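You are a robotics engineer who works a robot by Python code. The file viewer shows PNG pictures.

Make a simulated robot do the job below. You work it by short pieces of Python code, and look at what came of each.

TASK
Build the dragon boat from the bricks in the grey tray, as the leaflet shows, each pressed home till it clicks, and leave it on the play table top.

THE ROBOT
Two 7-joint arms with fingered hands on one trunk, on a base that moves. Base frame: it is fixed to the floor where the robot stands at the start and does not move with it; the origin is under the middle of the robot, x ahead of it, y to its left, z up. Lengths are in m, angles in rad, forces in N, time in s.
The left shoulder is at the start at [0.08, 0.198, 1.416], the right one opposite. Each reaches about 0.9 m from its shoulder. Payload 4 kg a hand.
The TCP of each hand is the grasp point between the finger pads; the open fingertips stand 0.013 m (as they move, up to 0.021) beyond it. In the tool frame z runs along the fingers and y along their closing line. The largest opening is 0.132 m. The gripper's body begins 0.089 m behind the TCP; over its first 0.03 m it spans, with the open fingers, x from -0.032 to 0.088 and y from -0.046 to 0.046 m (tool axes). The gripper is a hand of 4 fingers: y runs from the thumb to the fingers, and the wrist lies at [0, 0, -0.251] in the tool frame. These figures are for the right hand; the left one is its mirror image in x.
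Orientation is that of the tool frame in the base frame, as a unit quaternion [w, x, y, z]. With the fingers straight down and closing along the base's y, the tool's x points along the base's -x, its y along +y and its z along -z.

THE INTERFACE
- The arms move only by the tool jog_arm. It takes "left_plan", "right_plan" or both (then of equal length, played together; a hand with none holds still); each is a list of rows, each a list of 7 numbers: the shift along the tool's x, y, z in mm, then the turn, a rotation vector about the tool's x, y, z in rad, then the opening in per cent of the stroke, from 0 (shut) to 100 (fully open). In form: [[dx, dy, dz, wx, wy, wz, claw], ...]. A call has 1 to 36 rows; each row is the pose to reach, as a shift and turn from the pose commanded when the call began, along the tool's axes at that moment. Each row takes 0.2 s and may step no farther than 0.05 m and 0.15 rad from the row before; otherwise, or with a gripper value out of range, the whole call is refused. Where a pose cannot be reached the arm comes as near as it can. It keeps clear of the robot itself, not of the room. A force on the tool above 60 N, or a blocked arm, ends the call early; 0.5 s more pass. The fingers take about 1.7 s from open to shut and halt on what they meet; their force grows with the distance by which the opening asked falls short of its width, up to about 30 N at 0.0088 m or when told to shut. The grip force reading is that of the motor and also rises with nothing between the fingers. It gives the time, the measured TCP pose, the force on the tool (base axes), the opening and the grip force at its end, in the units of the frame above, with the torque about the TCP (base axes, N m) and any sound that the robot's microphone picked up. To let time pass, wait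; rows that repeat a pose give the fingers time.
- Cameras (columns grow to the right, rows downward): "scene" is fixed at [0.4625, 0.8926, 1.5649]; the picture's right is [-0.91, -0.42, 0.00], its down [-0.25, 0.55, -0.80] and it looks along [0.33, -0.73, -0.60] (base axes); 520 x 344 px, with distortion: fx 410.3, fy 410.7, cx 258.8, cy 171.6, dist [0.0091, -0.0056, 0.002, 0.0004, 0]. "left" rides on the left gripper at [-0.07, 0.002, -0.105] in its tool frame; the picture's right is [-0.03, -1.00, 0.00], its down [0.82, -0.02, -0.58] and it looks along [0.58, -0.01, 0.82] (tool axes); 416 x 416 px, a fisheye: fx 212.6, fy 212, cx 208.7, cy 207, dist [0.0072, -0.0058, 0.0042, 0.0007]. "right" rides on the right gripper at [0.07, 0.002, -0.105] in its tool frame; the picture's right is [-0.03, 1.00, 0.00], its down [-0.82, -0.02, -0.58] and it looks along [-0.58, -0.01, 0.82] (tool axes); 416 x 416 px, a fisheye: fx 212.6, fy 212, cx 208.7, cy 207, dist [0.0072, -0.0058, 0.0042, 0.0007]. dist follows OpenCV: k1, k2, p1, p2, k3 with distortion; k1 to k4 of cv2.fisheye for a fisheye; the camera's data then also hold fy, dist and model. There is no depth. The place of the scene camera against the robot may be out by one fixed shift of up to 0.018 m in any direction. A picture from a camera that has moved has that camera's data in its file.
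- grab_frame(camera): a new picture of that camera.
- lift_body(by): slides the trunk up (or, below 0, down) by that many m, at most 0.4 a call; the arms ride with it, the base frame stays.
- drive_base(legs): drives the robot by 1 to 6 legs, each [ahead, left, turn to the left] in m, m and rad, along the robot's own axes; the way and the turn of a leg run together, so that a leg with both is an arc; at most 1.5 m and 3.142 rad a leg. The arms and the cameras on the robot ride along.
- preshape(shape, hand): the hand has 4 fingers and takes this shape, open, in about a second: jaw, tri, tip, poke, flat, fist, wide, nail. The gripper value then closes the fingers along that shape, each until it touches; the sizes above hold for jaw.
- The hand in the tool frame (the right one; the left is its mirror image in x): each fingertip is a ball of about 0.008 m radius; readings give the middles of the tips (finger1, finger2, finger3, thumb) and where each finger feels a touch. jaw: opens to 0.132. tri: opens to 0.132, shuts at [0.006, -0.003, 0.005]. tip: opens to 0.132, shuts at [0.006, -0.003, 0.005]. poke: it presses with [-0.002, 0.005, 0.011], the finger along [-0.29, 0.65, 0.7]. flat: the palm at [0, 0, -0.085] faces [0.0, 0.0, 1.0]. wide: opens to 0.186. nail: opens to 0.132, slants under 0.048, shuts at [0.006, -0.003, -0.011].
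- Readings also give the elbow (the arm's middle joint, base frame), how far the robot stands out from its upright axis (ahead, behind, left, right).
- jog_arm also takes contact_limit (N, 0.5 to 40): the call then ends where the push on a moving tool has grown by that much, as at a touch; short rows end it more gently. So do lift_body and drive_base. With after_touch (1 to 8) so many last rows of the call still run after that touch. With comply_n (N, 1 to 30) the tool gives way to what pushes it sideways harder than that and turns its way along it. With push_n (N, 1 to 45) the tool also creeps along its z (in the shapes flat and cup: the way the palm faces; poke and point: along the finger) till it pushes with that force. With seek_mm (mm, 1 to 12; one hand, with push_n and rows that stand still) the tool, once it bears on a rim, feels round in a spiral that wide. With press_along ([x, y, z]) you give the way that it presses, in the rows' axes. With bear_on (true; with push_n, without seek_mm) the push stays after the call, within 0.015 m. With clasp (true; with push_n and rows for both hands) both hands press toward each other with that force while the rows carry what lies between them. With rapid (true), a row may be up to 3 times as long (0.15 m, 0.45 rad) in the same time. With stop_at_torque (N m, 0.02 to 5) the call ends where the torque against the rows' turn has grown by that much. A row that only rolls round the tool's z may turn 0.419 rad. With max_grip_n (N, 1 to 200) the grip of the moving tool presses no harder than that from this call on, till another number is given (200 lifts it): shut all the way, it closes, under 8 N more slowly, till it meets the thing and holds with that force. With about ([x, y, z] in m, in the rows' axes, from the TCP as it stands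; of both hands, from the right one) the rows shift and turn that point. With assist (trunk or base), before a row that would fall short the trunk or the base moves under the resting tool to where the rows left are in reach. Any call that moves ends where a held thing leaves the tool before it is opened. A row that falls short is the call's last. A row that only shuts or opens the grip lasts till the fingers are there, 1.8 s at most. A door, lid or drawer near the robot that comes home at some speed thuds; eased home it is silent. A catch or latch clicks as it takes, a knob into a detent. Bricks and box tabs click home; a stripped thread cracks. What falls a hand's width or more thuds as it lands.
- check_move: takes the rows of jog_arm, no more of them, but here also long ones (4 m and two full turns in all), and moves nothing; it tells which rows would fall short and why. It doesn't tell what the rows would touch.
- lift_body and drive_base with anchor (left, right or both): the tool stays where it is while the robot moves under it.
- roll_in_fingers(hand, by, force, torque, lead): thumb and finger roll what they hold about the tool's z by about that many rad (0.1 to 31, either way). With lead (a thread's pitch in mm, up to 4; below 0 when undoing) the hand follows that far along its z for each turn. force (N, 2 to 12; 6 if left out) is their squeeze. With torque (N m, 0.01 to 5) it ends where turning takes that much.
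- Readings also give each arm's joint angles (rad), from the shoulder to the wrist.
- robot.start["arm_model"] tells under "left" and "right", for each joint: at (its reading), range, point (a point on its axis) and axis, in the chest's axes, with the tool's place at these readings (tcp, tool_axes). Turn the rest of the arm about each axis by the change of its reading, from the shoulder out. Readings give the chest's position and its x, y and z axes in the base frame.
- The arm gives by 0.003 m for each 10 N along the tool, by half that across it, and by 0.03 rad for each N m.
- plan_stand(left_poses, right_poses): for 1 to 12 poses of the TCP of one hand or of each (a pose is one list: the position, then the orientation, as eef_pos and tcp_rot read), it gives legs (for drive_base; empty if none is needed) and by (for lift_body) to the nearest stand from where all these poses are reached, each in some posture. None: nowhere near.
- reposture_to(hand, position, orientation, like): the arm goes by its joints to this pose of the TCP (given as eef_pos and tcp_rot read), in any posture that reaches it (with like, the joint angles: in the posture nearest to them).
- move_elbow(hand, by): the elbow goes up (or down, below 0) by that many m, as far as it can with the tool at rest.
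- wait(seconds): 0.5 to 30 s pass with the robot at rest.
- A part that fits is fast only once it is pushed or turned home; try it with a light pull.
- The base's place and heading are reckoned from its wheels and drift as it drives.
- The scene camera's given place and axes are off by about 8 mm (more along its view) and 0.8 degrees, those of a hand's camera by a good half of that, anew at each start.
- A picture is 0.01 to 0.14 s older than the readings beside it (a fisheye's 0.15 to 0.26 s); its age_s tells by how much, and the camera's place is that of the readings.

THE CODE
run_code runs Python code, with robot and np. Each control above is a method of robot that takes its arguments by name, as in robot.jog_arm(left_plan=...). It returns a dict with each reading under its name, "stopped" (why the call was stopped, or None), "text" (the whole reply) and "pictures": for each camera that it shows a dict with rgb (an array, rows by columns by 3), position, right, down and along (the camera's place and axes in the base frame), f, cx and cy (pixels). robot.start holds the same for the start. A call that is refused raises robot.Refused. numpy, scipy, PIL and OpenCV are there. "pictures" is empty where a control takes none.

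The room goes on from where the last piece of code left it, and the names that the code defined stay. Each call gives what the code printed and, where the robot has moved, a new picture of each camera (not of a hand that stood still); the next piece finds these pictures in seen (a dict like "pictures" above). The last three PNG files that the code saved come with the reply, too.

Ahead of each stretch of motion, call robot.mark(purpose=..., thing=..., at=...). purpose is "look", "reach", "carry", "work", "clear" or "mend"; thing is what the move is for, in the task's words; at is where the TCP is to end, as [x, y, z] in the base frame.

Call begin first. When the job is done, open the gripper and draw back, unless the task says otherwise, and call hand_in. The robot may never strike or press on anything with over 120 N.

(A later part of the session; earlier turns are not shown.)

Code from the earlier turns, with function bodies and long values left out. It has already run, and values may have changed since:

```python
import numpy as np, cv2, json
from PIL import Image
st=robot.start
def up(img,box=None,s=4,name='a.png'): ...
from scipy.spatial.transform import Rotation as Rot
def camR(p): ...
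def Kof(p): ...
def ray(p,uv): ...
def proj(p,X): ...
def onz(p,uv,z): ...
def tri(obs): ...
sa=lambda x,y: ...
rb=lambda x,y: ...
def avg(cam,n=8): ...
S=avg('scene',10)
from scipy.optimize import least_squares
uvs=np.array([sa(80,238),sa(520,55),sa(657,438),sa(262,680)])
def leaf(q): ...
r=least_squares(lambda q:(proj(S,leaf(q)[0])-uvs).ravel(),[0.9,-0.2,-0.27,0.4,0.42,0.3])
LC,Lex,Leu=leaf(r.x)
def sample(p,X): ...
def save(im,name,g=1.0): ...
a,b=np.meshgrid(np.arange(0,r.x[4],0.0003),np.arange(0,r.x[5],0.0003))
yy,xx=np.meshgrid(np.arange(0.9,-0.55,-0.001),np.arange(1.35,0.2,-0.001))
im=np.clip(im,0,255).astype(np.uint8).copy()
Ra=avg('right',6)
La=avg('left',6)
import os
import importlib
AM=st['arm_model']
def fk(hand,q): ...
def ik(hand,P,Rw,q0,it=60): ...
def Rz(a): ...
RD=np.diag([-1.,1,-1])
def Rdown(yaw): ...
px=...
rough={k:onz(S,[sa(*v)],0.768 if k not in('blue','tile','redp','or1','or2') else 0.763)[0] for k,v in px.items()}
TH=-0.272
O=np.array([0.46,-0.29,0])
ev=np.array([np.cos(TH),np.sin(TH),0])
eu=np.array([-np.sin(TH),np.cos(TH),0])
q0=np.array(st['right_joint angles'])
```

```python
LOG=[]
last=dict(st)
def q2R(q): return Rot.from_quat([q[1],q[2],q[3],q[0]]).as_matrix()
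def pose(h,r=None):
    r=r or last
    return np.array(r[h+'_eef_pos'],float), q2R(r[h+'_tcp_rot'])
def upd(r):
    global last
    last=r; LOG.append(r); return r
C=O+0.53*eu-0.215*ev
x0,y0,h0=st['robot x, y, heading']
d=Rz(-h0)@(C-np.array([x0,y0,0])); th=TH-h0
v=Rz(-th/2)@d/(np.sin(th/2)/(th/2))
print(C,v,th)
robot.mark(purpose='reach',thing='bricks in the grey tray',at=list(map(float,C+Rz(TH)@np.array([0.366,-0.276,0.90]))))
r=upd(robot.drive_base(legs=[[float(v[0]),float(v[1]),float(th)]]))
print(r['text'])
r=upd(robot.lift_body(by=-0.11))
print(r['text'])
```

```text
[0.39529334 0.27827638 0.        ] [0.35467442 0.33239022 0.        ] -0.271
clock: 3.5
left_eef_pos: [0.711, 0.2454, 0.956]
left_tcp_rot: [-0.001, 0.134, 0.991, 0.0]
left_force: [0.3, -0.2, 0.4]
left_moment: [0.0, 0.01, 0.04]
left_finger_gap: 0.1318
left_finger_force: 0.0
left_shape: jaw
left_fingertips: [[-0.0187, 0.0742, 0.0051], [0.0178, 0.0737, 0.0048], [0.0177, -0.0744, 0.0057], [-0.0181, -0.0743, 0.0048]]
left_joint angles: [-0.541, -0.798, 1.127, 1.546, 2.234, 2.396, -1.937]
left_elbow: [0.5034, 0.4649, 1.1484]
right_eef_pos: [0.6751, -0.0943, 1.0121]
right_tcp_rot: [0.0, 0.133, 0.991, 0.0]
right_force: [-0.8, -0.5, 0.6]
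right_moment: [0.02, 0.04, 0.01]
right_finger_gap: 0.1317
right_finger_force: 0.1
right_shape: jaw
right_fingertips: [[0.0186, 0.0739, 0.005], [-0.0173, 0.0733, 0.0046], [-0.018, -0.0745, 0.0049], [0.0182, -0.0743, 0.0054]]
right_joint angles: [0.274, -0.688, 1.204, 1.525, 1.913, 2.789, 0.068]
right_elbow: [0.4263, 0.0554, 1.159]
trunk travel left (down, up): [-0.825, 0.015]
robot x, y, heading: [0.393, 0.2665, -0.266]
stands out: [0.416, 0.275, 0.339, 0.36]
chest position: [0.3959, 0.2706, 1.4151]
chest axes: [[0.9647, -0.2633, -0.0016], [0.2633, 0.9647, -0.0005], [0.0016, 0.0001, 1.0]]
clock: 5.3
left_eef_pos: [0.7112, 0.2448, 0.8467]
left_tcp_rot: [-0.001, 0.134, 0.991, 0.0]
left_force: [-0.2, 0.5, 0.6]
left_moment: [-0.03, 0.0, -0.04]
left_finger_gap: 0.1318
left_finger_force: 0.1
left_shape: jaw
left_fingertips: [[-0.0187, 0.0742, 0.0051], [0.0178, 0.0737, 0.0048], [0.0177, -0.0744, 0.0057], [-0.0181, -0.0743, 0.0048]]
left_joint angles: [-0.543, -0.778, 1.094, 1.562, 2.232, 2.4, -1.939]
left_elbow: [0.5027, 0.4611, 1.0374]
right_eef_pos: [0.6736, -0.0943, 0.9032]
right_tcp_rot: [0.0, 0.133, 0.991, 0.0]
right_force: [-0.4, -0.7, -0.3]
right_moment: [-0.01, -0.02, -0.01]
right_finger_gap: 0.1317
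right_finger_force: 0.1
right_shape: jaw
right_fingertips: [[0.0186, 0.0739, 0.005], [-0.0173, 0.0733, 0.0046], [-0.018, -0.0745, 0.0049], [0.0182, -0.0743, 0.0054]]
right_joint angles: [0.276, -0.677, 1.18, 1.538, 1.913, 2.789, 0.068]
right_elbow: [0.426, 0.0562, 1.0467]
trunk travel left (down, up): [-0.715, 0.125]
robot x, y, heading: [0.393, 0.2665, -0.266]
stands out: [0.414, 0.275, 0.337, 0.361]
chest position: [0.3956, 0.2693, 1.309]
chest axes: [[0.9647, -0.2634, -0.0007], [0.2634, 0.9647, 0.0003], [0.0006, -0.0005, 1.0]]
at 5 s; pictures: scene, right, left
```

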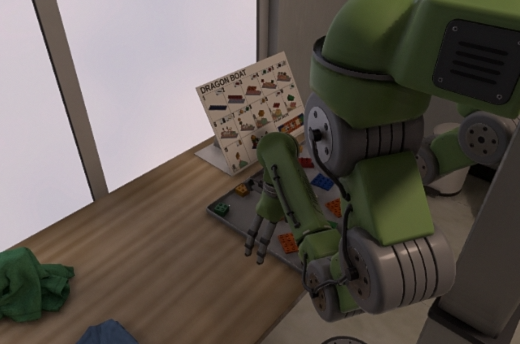

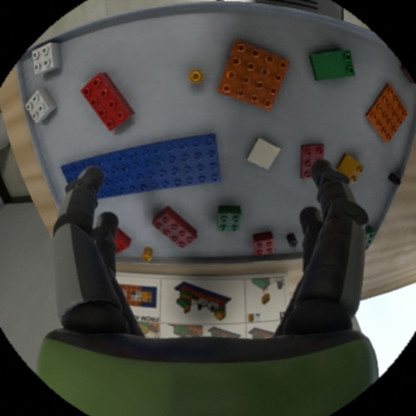

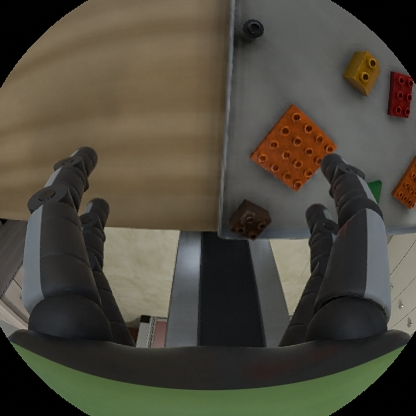

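```python
VIEWS=[]
def snap(cam,n=4,tag=''):
    p=avg(cam,n); p['cam']=cam; p['tag']=tag
    if cam!='scene':
        p['tcp']=pose(cam); p['tips']=np.array(last[cam+'_fingertips']); p['q']=np.array(last[cam+'_joint angles'])
    VIEWS.append(p); return p
def big(p,name='a.png',s=3,box=None,g=1.3):
    im=p['rgb']
    if box is not None: im=im[box[1]:box[3],box[0]:box[2]]
    save(cv2.resize(im.astype(np.float32),None,fx=s,fy=s,interpolation=cv2.INTER_CUBIC),name,g)
R1=snap('right',tag='stand'); L1=snap('left',tag='stand')
big(R1,'a.png',4,(0,0,416,340)); big(L1,'b.png',6,(200,0,416,260),1.5)
for p in (R1,L1):
    P,R=p['tcp']; print((p['position']-P)@R, (R.T@camR(p)).round(4))
```

```text
[ 0.07095583  0.00320472 -0.104     ] [[-2.490e-02 -8.164e-01 -5.768e-01]
 [ 9.997e-01 -2.060e-02 -1.400e-02]
 [-5.000e-04 -5.770e-01  8.168e-01]]
[-0.0679821   0.00018961 -0.105435  ] [[-2.860e-02  8.160e-01  5.773e-01]
 [-9.996e-01 -2.350e-02 -1.640e-02]
 [ 2.000e-04 -5.776e-01  8.164e-01]]
at 5 s; pictures: a.png, b.png
```

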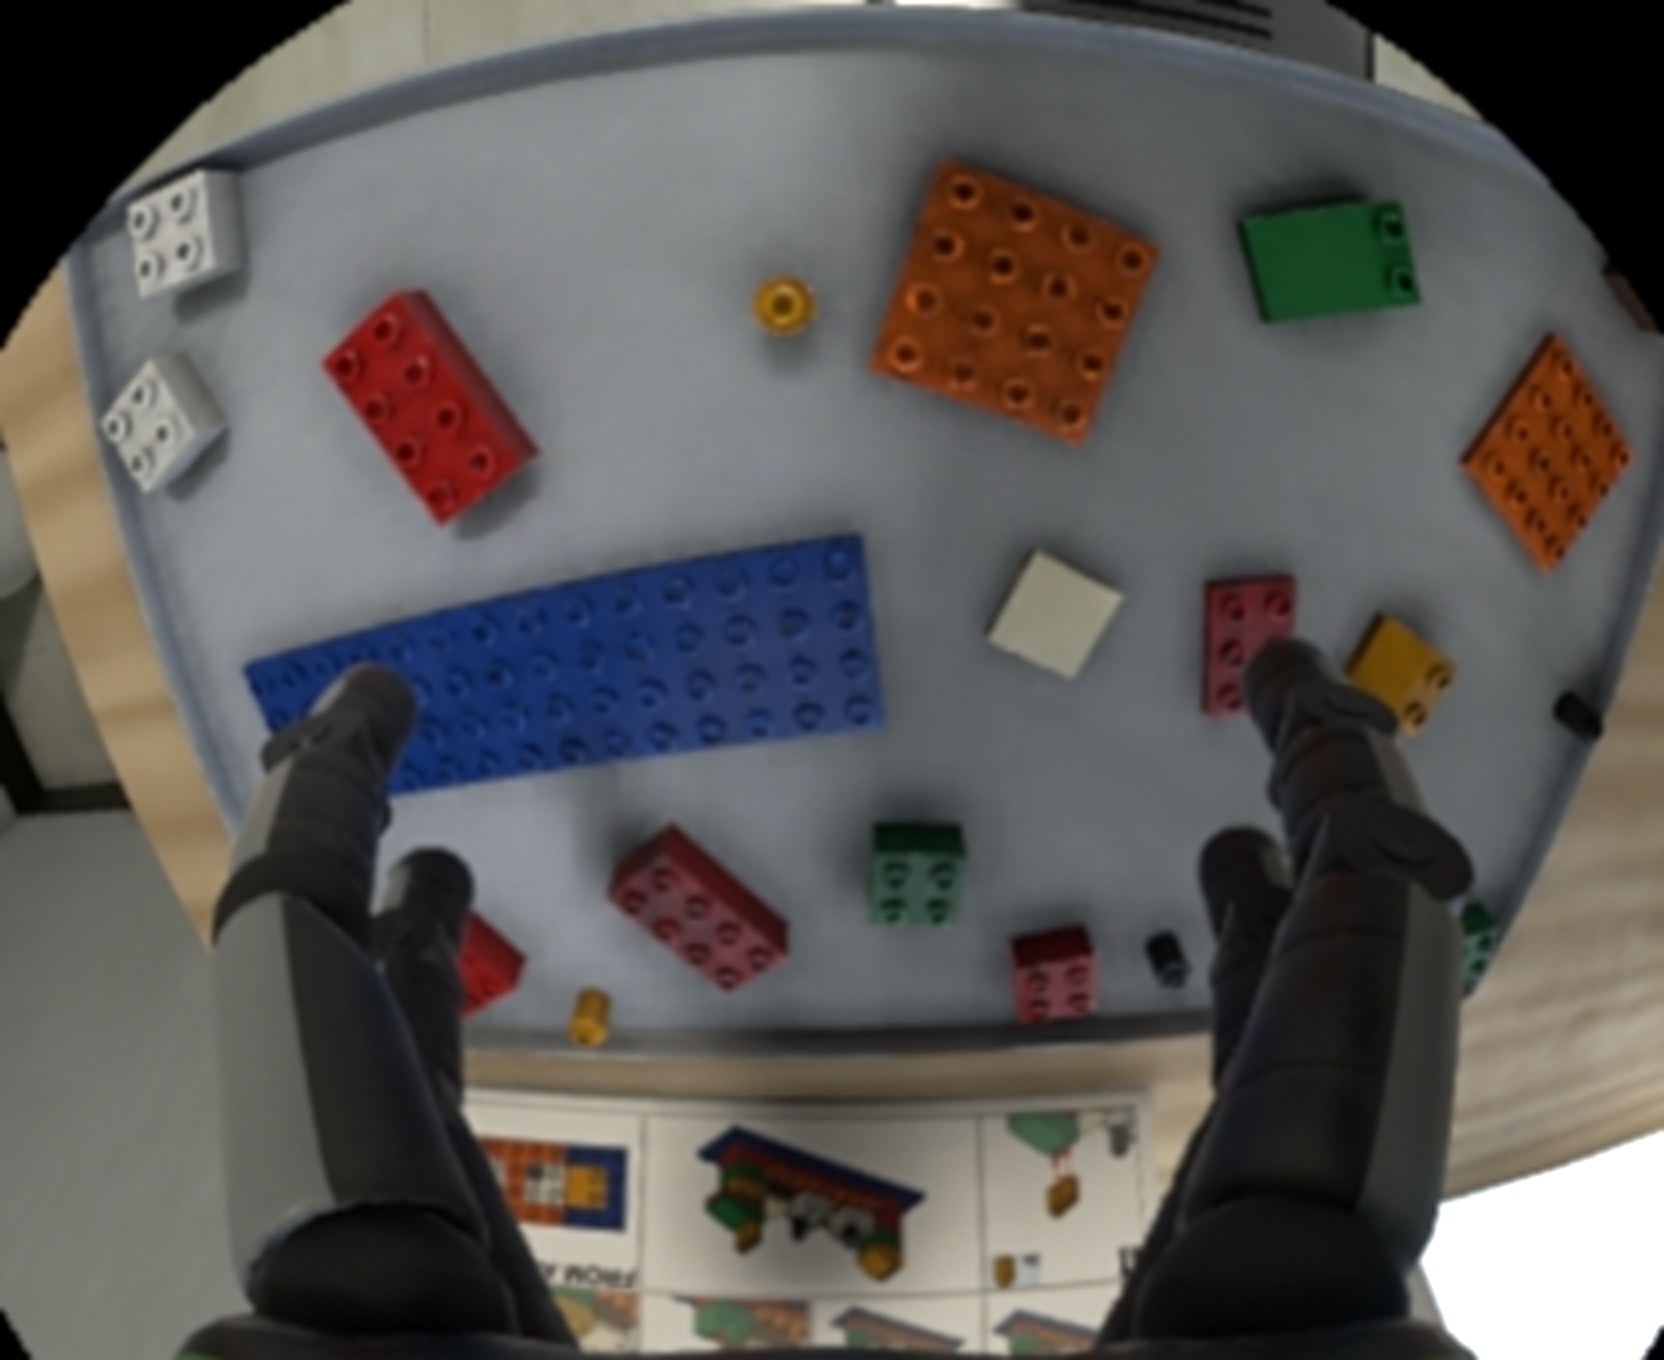

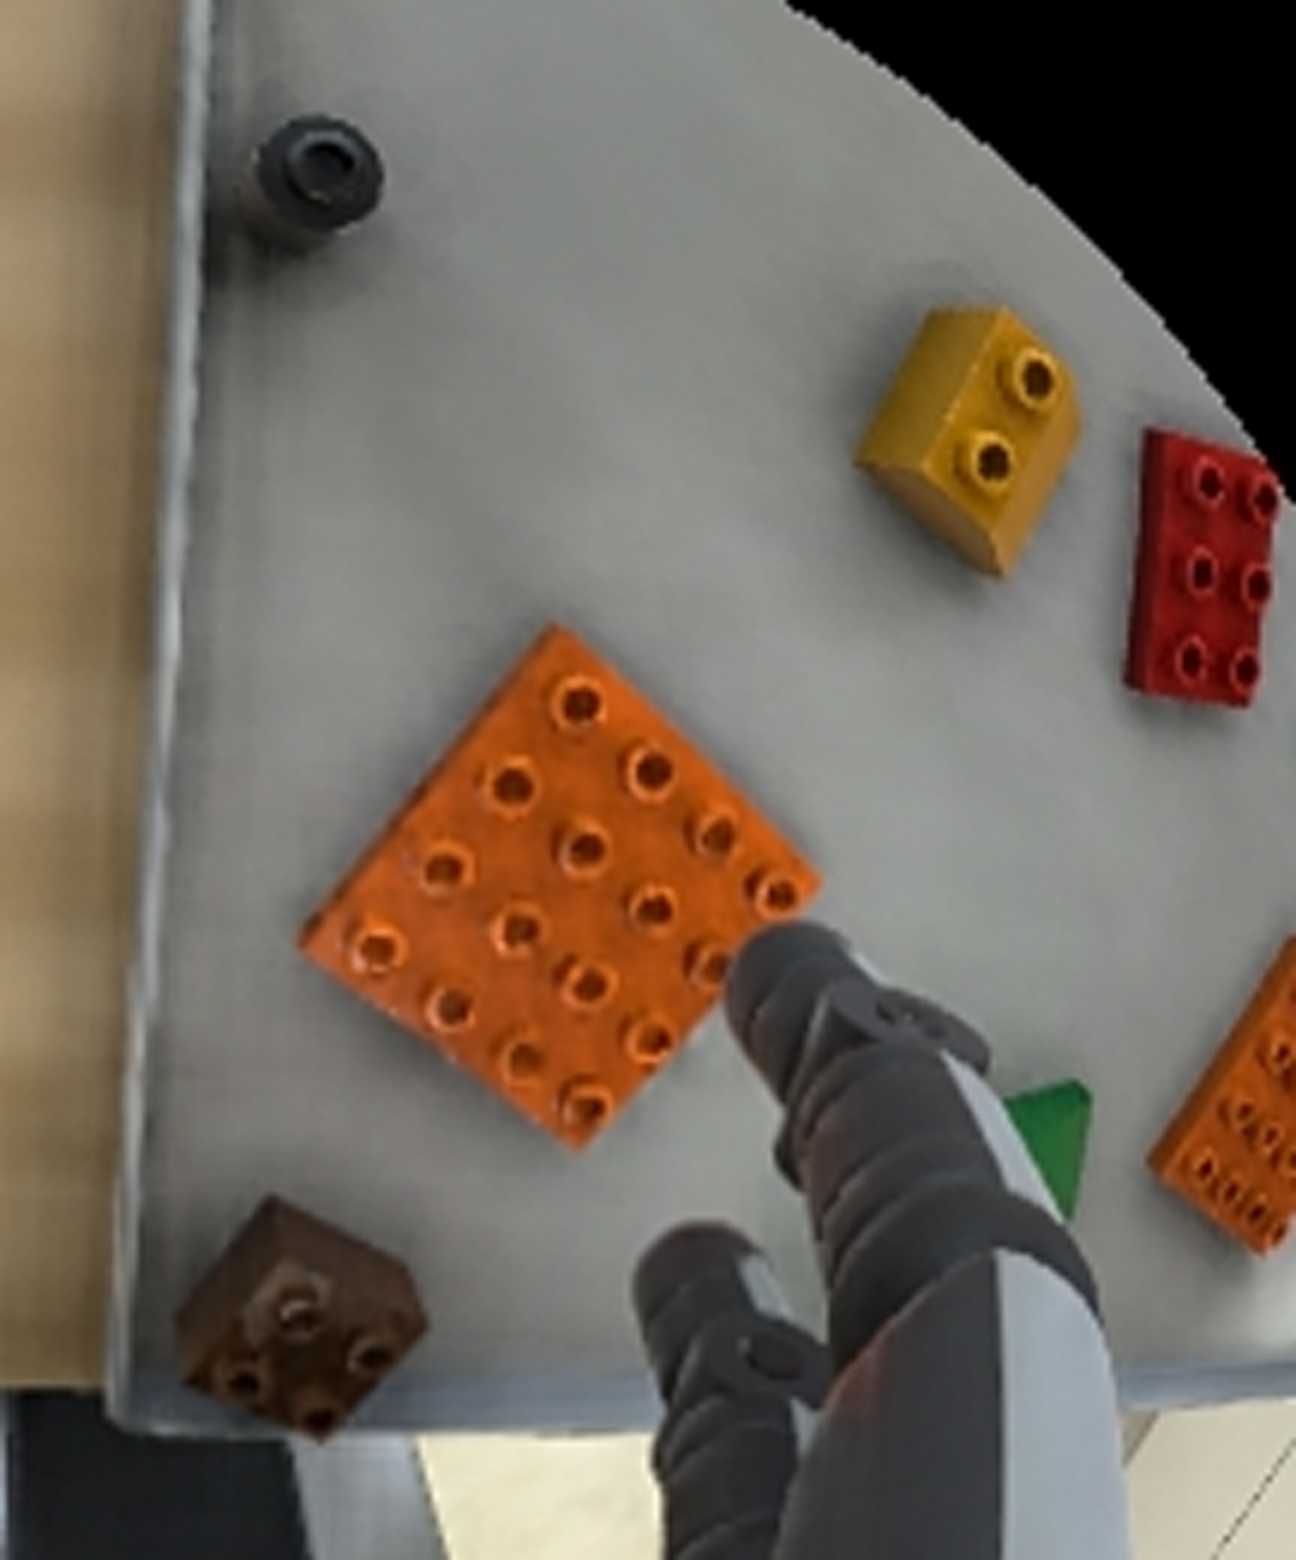

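```python
f4=lambda x,y,s=4:((x+.5)/s-.5,(y+.5)/s-.5)
print('leaflet BL',onz(R1,[f4(1147,1092)],0.758),LC[3])
for k,uv,z in [('tile',(1056,614),0.764),('or1',(1017,303),0.764),('yr2',(785,305),0.78),('green1',(918,888),0.777),('red4c',(415,410),0.777)]:
    print(k,onz(R1,[f4(*uv)],z).round(4),rough[k].round(4))
# motion helpers
CMD={h:pose(h) for h in('left','right')}
CLAW={'left':100.,'right':100.}
from scipy.spatial.transform import Slerp
from scipy.ndimage import gaussian_filter1d
def path(P0,R0,c0,wps,vmax=0.042,wmax=0.125,blend=0.03,n=None,nmin=2):
    """wps: list of (P,R,claw). smooth path through near the waypoints; returns list of (P,R,c)"""
    Ps=[P0]+[np.array(w[0],float) for w in wps]; Rs=[R0]+[w[1] for w in wps]; cs=[c0]+[w[2] for w in wps]
    L=[0]
    for i in range(1,len(Ps)):
        a=np.linalg.norm(Rot.from_matrix(Rs[i-1].T@Rs[i]).as_rotvec())
        L.append(L[-1]+max(np.linalg.norm(Ps[i]-Ps[i-1])/vmax,a/wmax,abs(cs[i]-cs[i-1])/14,1e-3))
    L=np.array(L); T=L[-1]; N=600
    s=np.linspace(0,T,N)
    P=np.stack([np.interp(s,L,np.array(Ps)[:,k]) for k in range(3)],1); c=np.interp(s,L,cs)
    Q=Slerp(L,Rot.from_matrix(Rs))(np.clip(s,0,T)).as_quat()
    for i in range(1,N):
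        if Q[i]@Q[i-1]<0: Q[i]*=-1
    X=np.c_[P,Q,c]
    sg=blend/vmax/T*N/2
    if len(wps)>1 and sg>0.5:
        Xp=np.r_[2*X[0]-X[:0:-1],X,2*X[-1]-X[-2::-1]]
        X=gaussian_filter1d(Xp,min(sg,N/4),axis=0)[N-1:2*N-1]
    if n is None: n=max(nmin,int(np.ceil(T+1.5)))
    ra=min(1.5,n/2)/n
    t=np.arange(1,n+1)/n; vp=1/(1-ra)
    u=np.where(t<ra,vp*t**2/(2*ra),np.where(t>1-ra,1-vp*(1-t)**2/(2*ra),vp*(t-ra/2)))
    out=[]
    for ui in u:
        x=np.array([np.interp(ui*(N-1),np.arange(N),X[:,k]) for k in range(8)])
        out.append((x[:3],Rot.from_quat(x[3:7]).as_matrix(),float(np.clip(x[7],0,100))))
    out[-1]=(Ps[-1],Rs[-1],float(cs[-1]))
    return out
def rows(h,pts):
    P0,R0=CMD[h]
    return [[*map(float,(P-P0)@R0*1000),*map(float,Rot.from_matrix(R0.T@R).as_rotvec()),float(c)] for P,R,c in pts]
def plan(h,wps,**k): return path(*CMD[h],CLAW[h],wps,**k)
def brief(r,h='right'):
    P,R=pose(h,r)
    print('t',r['clock'],h,'pos',P,'cmd-meas mm',((CMD[h][0]-P)*1000).round(1),'rot',(Rot.from_matrix(CMD[h][1]@R.T).as_rotvec()*1000).round(0),'F',r[h+'_force'],'M',r[h+'_moment'],'gap',r[h+'_finger_gap'],'grip',r[h+'_finger_force'],'stopped',r['stopped'])
    known=('clock','left_','right_','trunk travel','robot x','stands out','chest ')
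    for l in r['text'].split('\n'):
        if (not l.startswith(known)) or 'touch' in l or 'mean' in l: print('   |',l)
def run(plans,quiet=False,**k):
    args={h+'_plan':rows(h,p) for h,p in plans.items()}
    r=upd(robot.jog_arm(**args,**k))
    for h,p in plans.items():
        CMD[h]=(p[-1][0].copy(),p[-1][1].copy()); CLAW[h]=p[-1][2]
        if not quiet: brief(r,h)
        if r['stopped'] or 'push_n' in k or np.linalg.norm(CMD[h][0]-pose(h)[0])>0.004: CMD[h]=(pose(h)[0],CMD[h][1] if np.linalg.norm(Rot.from_matrix(CMD[h][1]@pose(h)[1].T).as_rotvec())<0.02 else pose(h)[1])
    return r
def chk(plans):
    r=robot.check_move(**{h+'_plan':rows(h,p) for h,p in plans.items()}); print(r['text']); return r
def uvz(u,v,z): return O+u*eu+v*ev+np.array([0,0,z])
def touv(P): return np.array([(P-O)@eu,(P-O)@ev,P[2]])
ez=np.array([0,0,1.])
Ln=np.cross(Lex,Leu); Lc=(LC[2]+LC[3])/2
camP=Lc+0.175*Leu+0.01*Lex+0.185*Ln
Rl=Rz(-0.322)@Rot.from_rotvec([0,-np.radians(45),0]).as_matrix()@RD
Pl=camP-Rl@np.array([0.07,0.002,-0.105]); print(Ln,camP,Pl,Rl[:,2])
for t in last['right_fingertips']: print((Pl+Rl@np.array(t)-Lc)@Ln)
zl=(-eu-ez)/2**.5; xl=(-eu+ez)/2**.5; RL=np.stack([xl,np.cross(zl,xl),zl],1)
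PL=uvz(0.785,0.165,0.83)
pr=plan('right',[(Pl,Rl,100)]); pl=plan('left',[(PL,RL,100)]); print(len(pr),len(pl))
chk({'right':pr}); chk({'left':pl})
print(touv(CMD['left'][0]),touv(CMD['right'][0]))
```

```text
leaflet BL [[ 0.97723016 -0.01876323  0.758     ]] [ 0.9788105 -0.0254621  0.758    ]
tile [[ 0.712  -0.0335  0.764 ]] [ 0.7159 -0.0325  0.763 ]
or1 [[ 0.6171 -0.0246  0.764 ]] [ 0.6212 -0.0188  0.763 ]
yr2 [[ 0.6017 -0.0845  0.78  ]] [ 0.6062 -0.0797  0.768 ]
green1 [[ 0.7941 -0.099   0.777 ]] [ 0.7968 -0.1006  0.768 ]
red4c [[ 0.5897 -0.1907  0.777 ]] [ 0.5922 -0.1822  0.768 ]
[-0.82648886  0.27615388  0.49056621] [ 0.83840565 -0.20787304  1.00125044] [ 0.95515652 -0.24893072  0.9765017 ] [ 0.67076459 -0.22377412 -0.70710678]
0.06525116532657592
0.055968531105809204
0.05543103140092365
0.0646979850638559
10 16
every row is in reach
right fingertips at the last pose, as now bent (base frame): [[0.969, -0.175, 0.96], [0.994, -0.183, 0.985], [0.947, -0.323, 0.985], [0.923, -0.315, 0.96]]
every row is in reach
left fingertips at the last pose, as now bent (base frame): [[0.759, 0.451, 0.815], [0.753, 0.426, 0.84], [0.895, 0.387, 0.84], [0.902, 0.412, 0.815]]
[0.58262535 0.09828622 0.8467    ] [0.24589063 0.15317065 0.9032    ]
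at 5 s; pictures: scene
```

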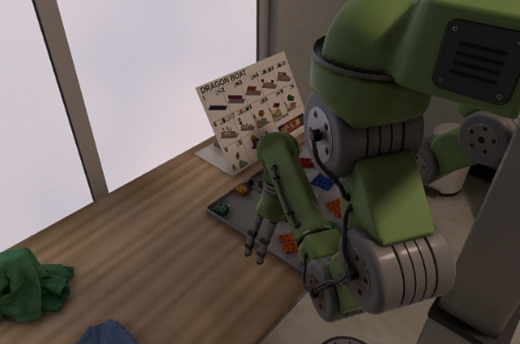

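```python
pr=plan('right',[(Pl-0.004*Ln*0,Rl,100)],n=16); pl=plan('left',[(PL,RL,100)],n=16)
robot.mark(purpose='look',thing='leaflet',at=list(map(float,Pl)))
r=run({'right':pr,'left':pl})
R2=snap('right',8,'leaflet'); L2=snap('left',4,'site')
big(R2,'a.png',3)
a,b=np.meshgrid(np.arange(-0.01,0.43,0.0003),np.arange(-0.01,0.31,0.0003))
save(sample(R2,LC[0]+a[...,None]*Lex-b[...,None]*Leu),'b.png',1.3)
```

```text
t 9.6 right pos [ 0.9561 -0.2479  0.9763] cmd-meas mm [-0.9 -1.   0.2] rot [-3. -3.  3.] F [0.1, 0.3, -1.1] M [0.01, 0.02, -0.01] gap 0.1317 grip 0.0 stopped None
   | left joints allow a turn about the tool's z of: [1.396, -4.712]
   | right joints allow a turn about the tool's z of: [2.094, -3.84]
t 9.6 left pos [0.8285 0.4229 0.8287] cmd-meas mm [ 1.3 -1.1  1.3] rot [-3.  4. -5.] F [-0.3, -0.4, -0.1] M [0.0, -0.02, -0.03] gap 0.1318 grip 0.0 stopped None
   | left joints allow a turn about the tool's z of: [1.396, -4.712]
   | right joints allow a turn about the tool's z of: [2.094, -3.84]
at 10 s; pictures: scene, right, left, a.png, b.png
```

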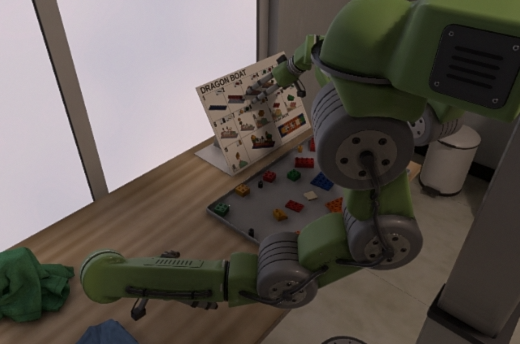

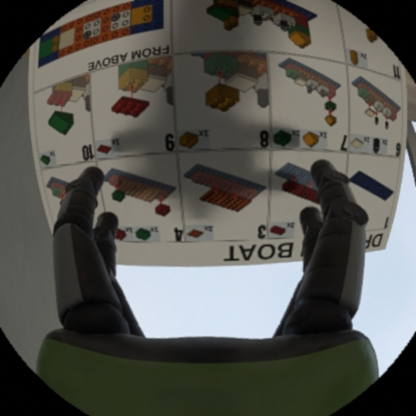

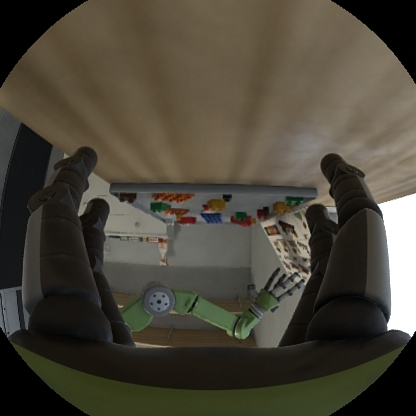

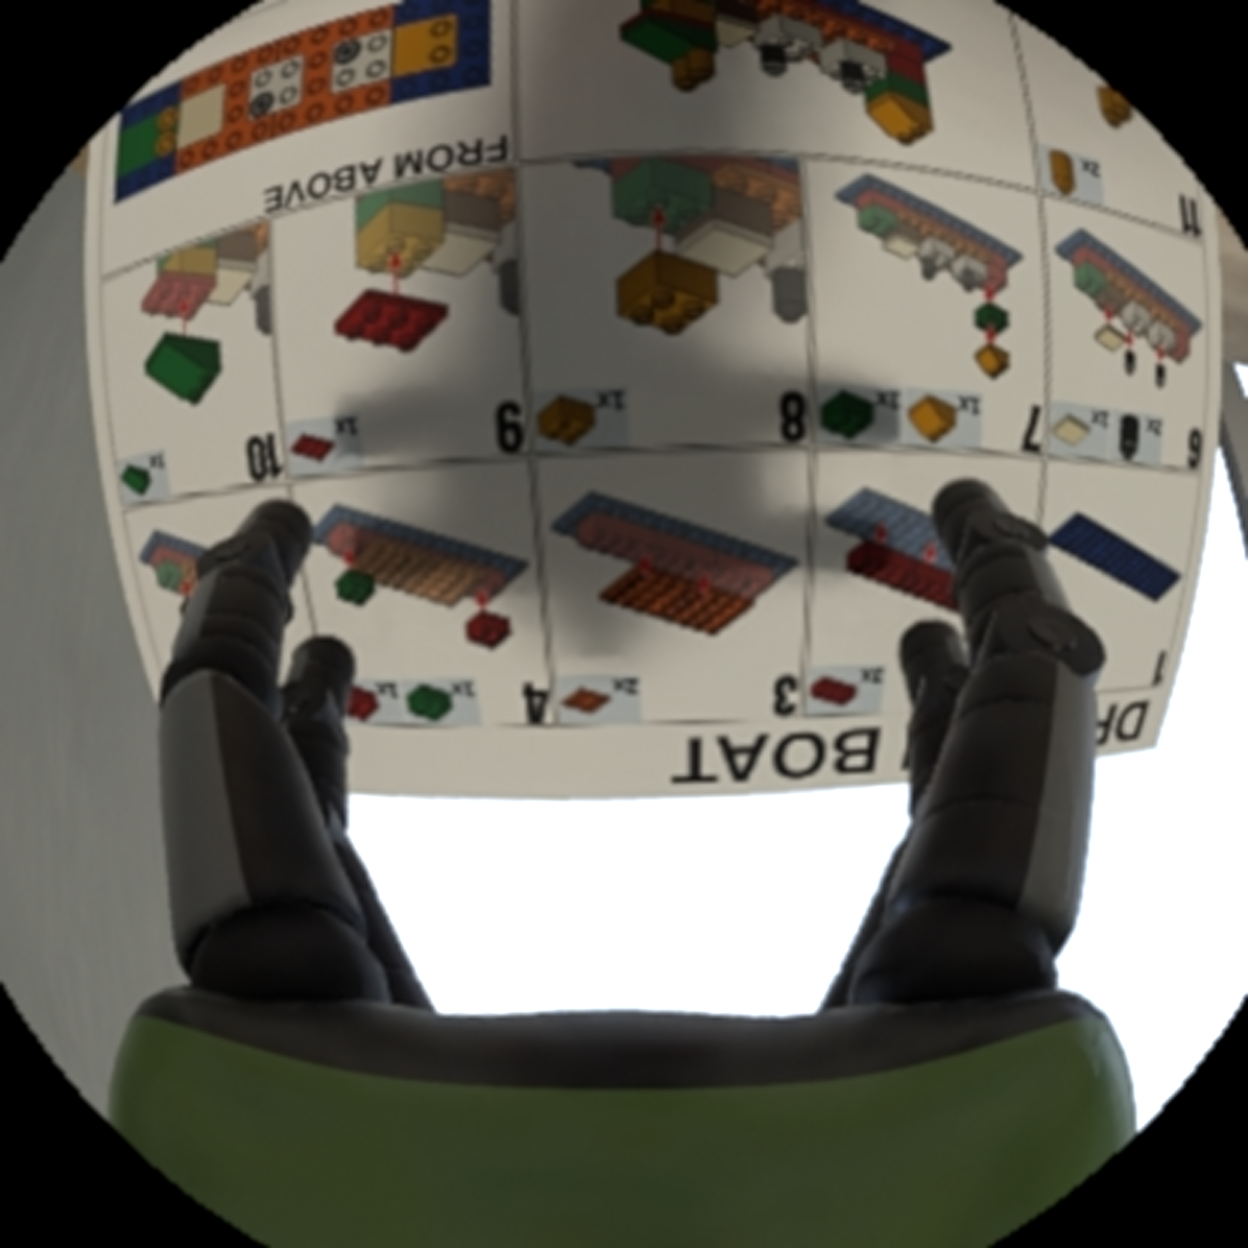

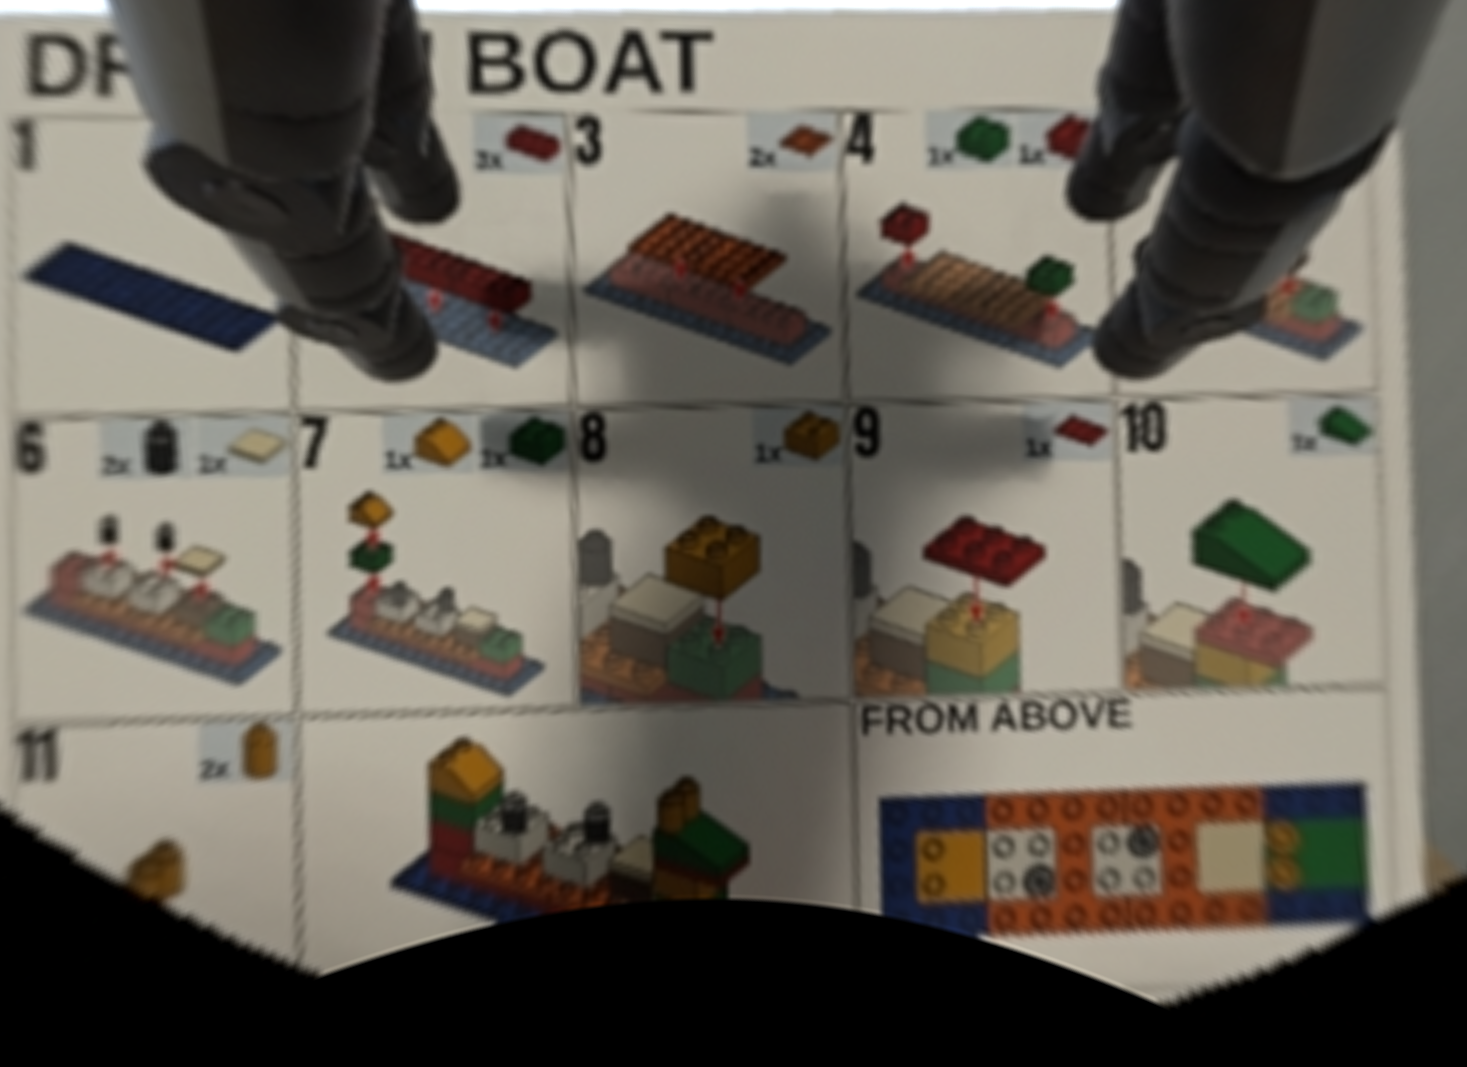

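```python
def leafcrop(p,x0,y0,x1,y1,s,name,g=1.5):
    a,b=np.meshgrid(np.arange(x0,x1,1/s)*0.0003-0.01,np.arange(y0,y1,1/s)*0.0003-0.01)
    im=sample(p,LC[0]+a[...,None]*Lex-b[...,None]*Leu)
    im=im+1.0*(im-cv2.GaussianBlur(im,(0,0),4*s))
    save(im,name,g)
leafcrop(R2,380,700,1400,960,1.6,'a.png',1.7)
leafcrop(R2,380,110,1400,400,1.6,'b.png',1.7)
leafcrop(R2,0,400,1400,720,1.3,'c.png',1.7)
```

```text
at 10 s; pictures: a.png, b.png, c.png
```

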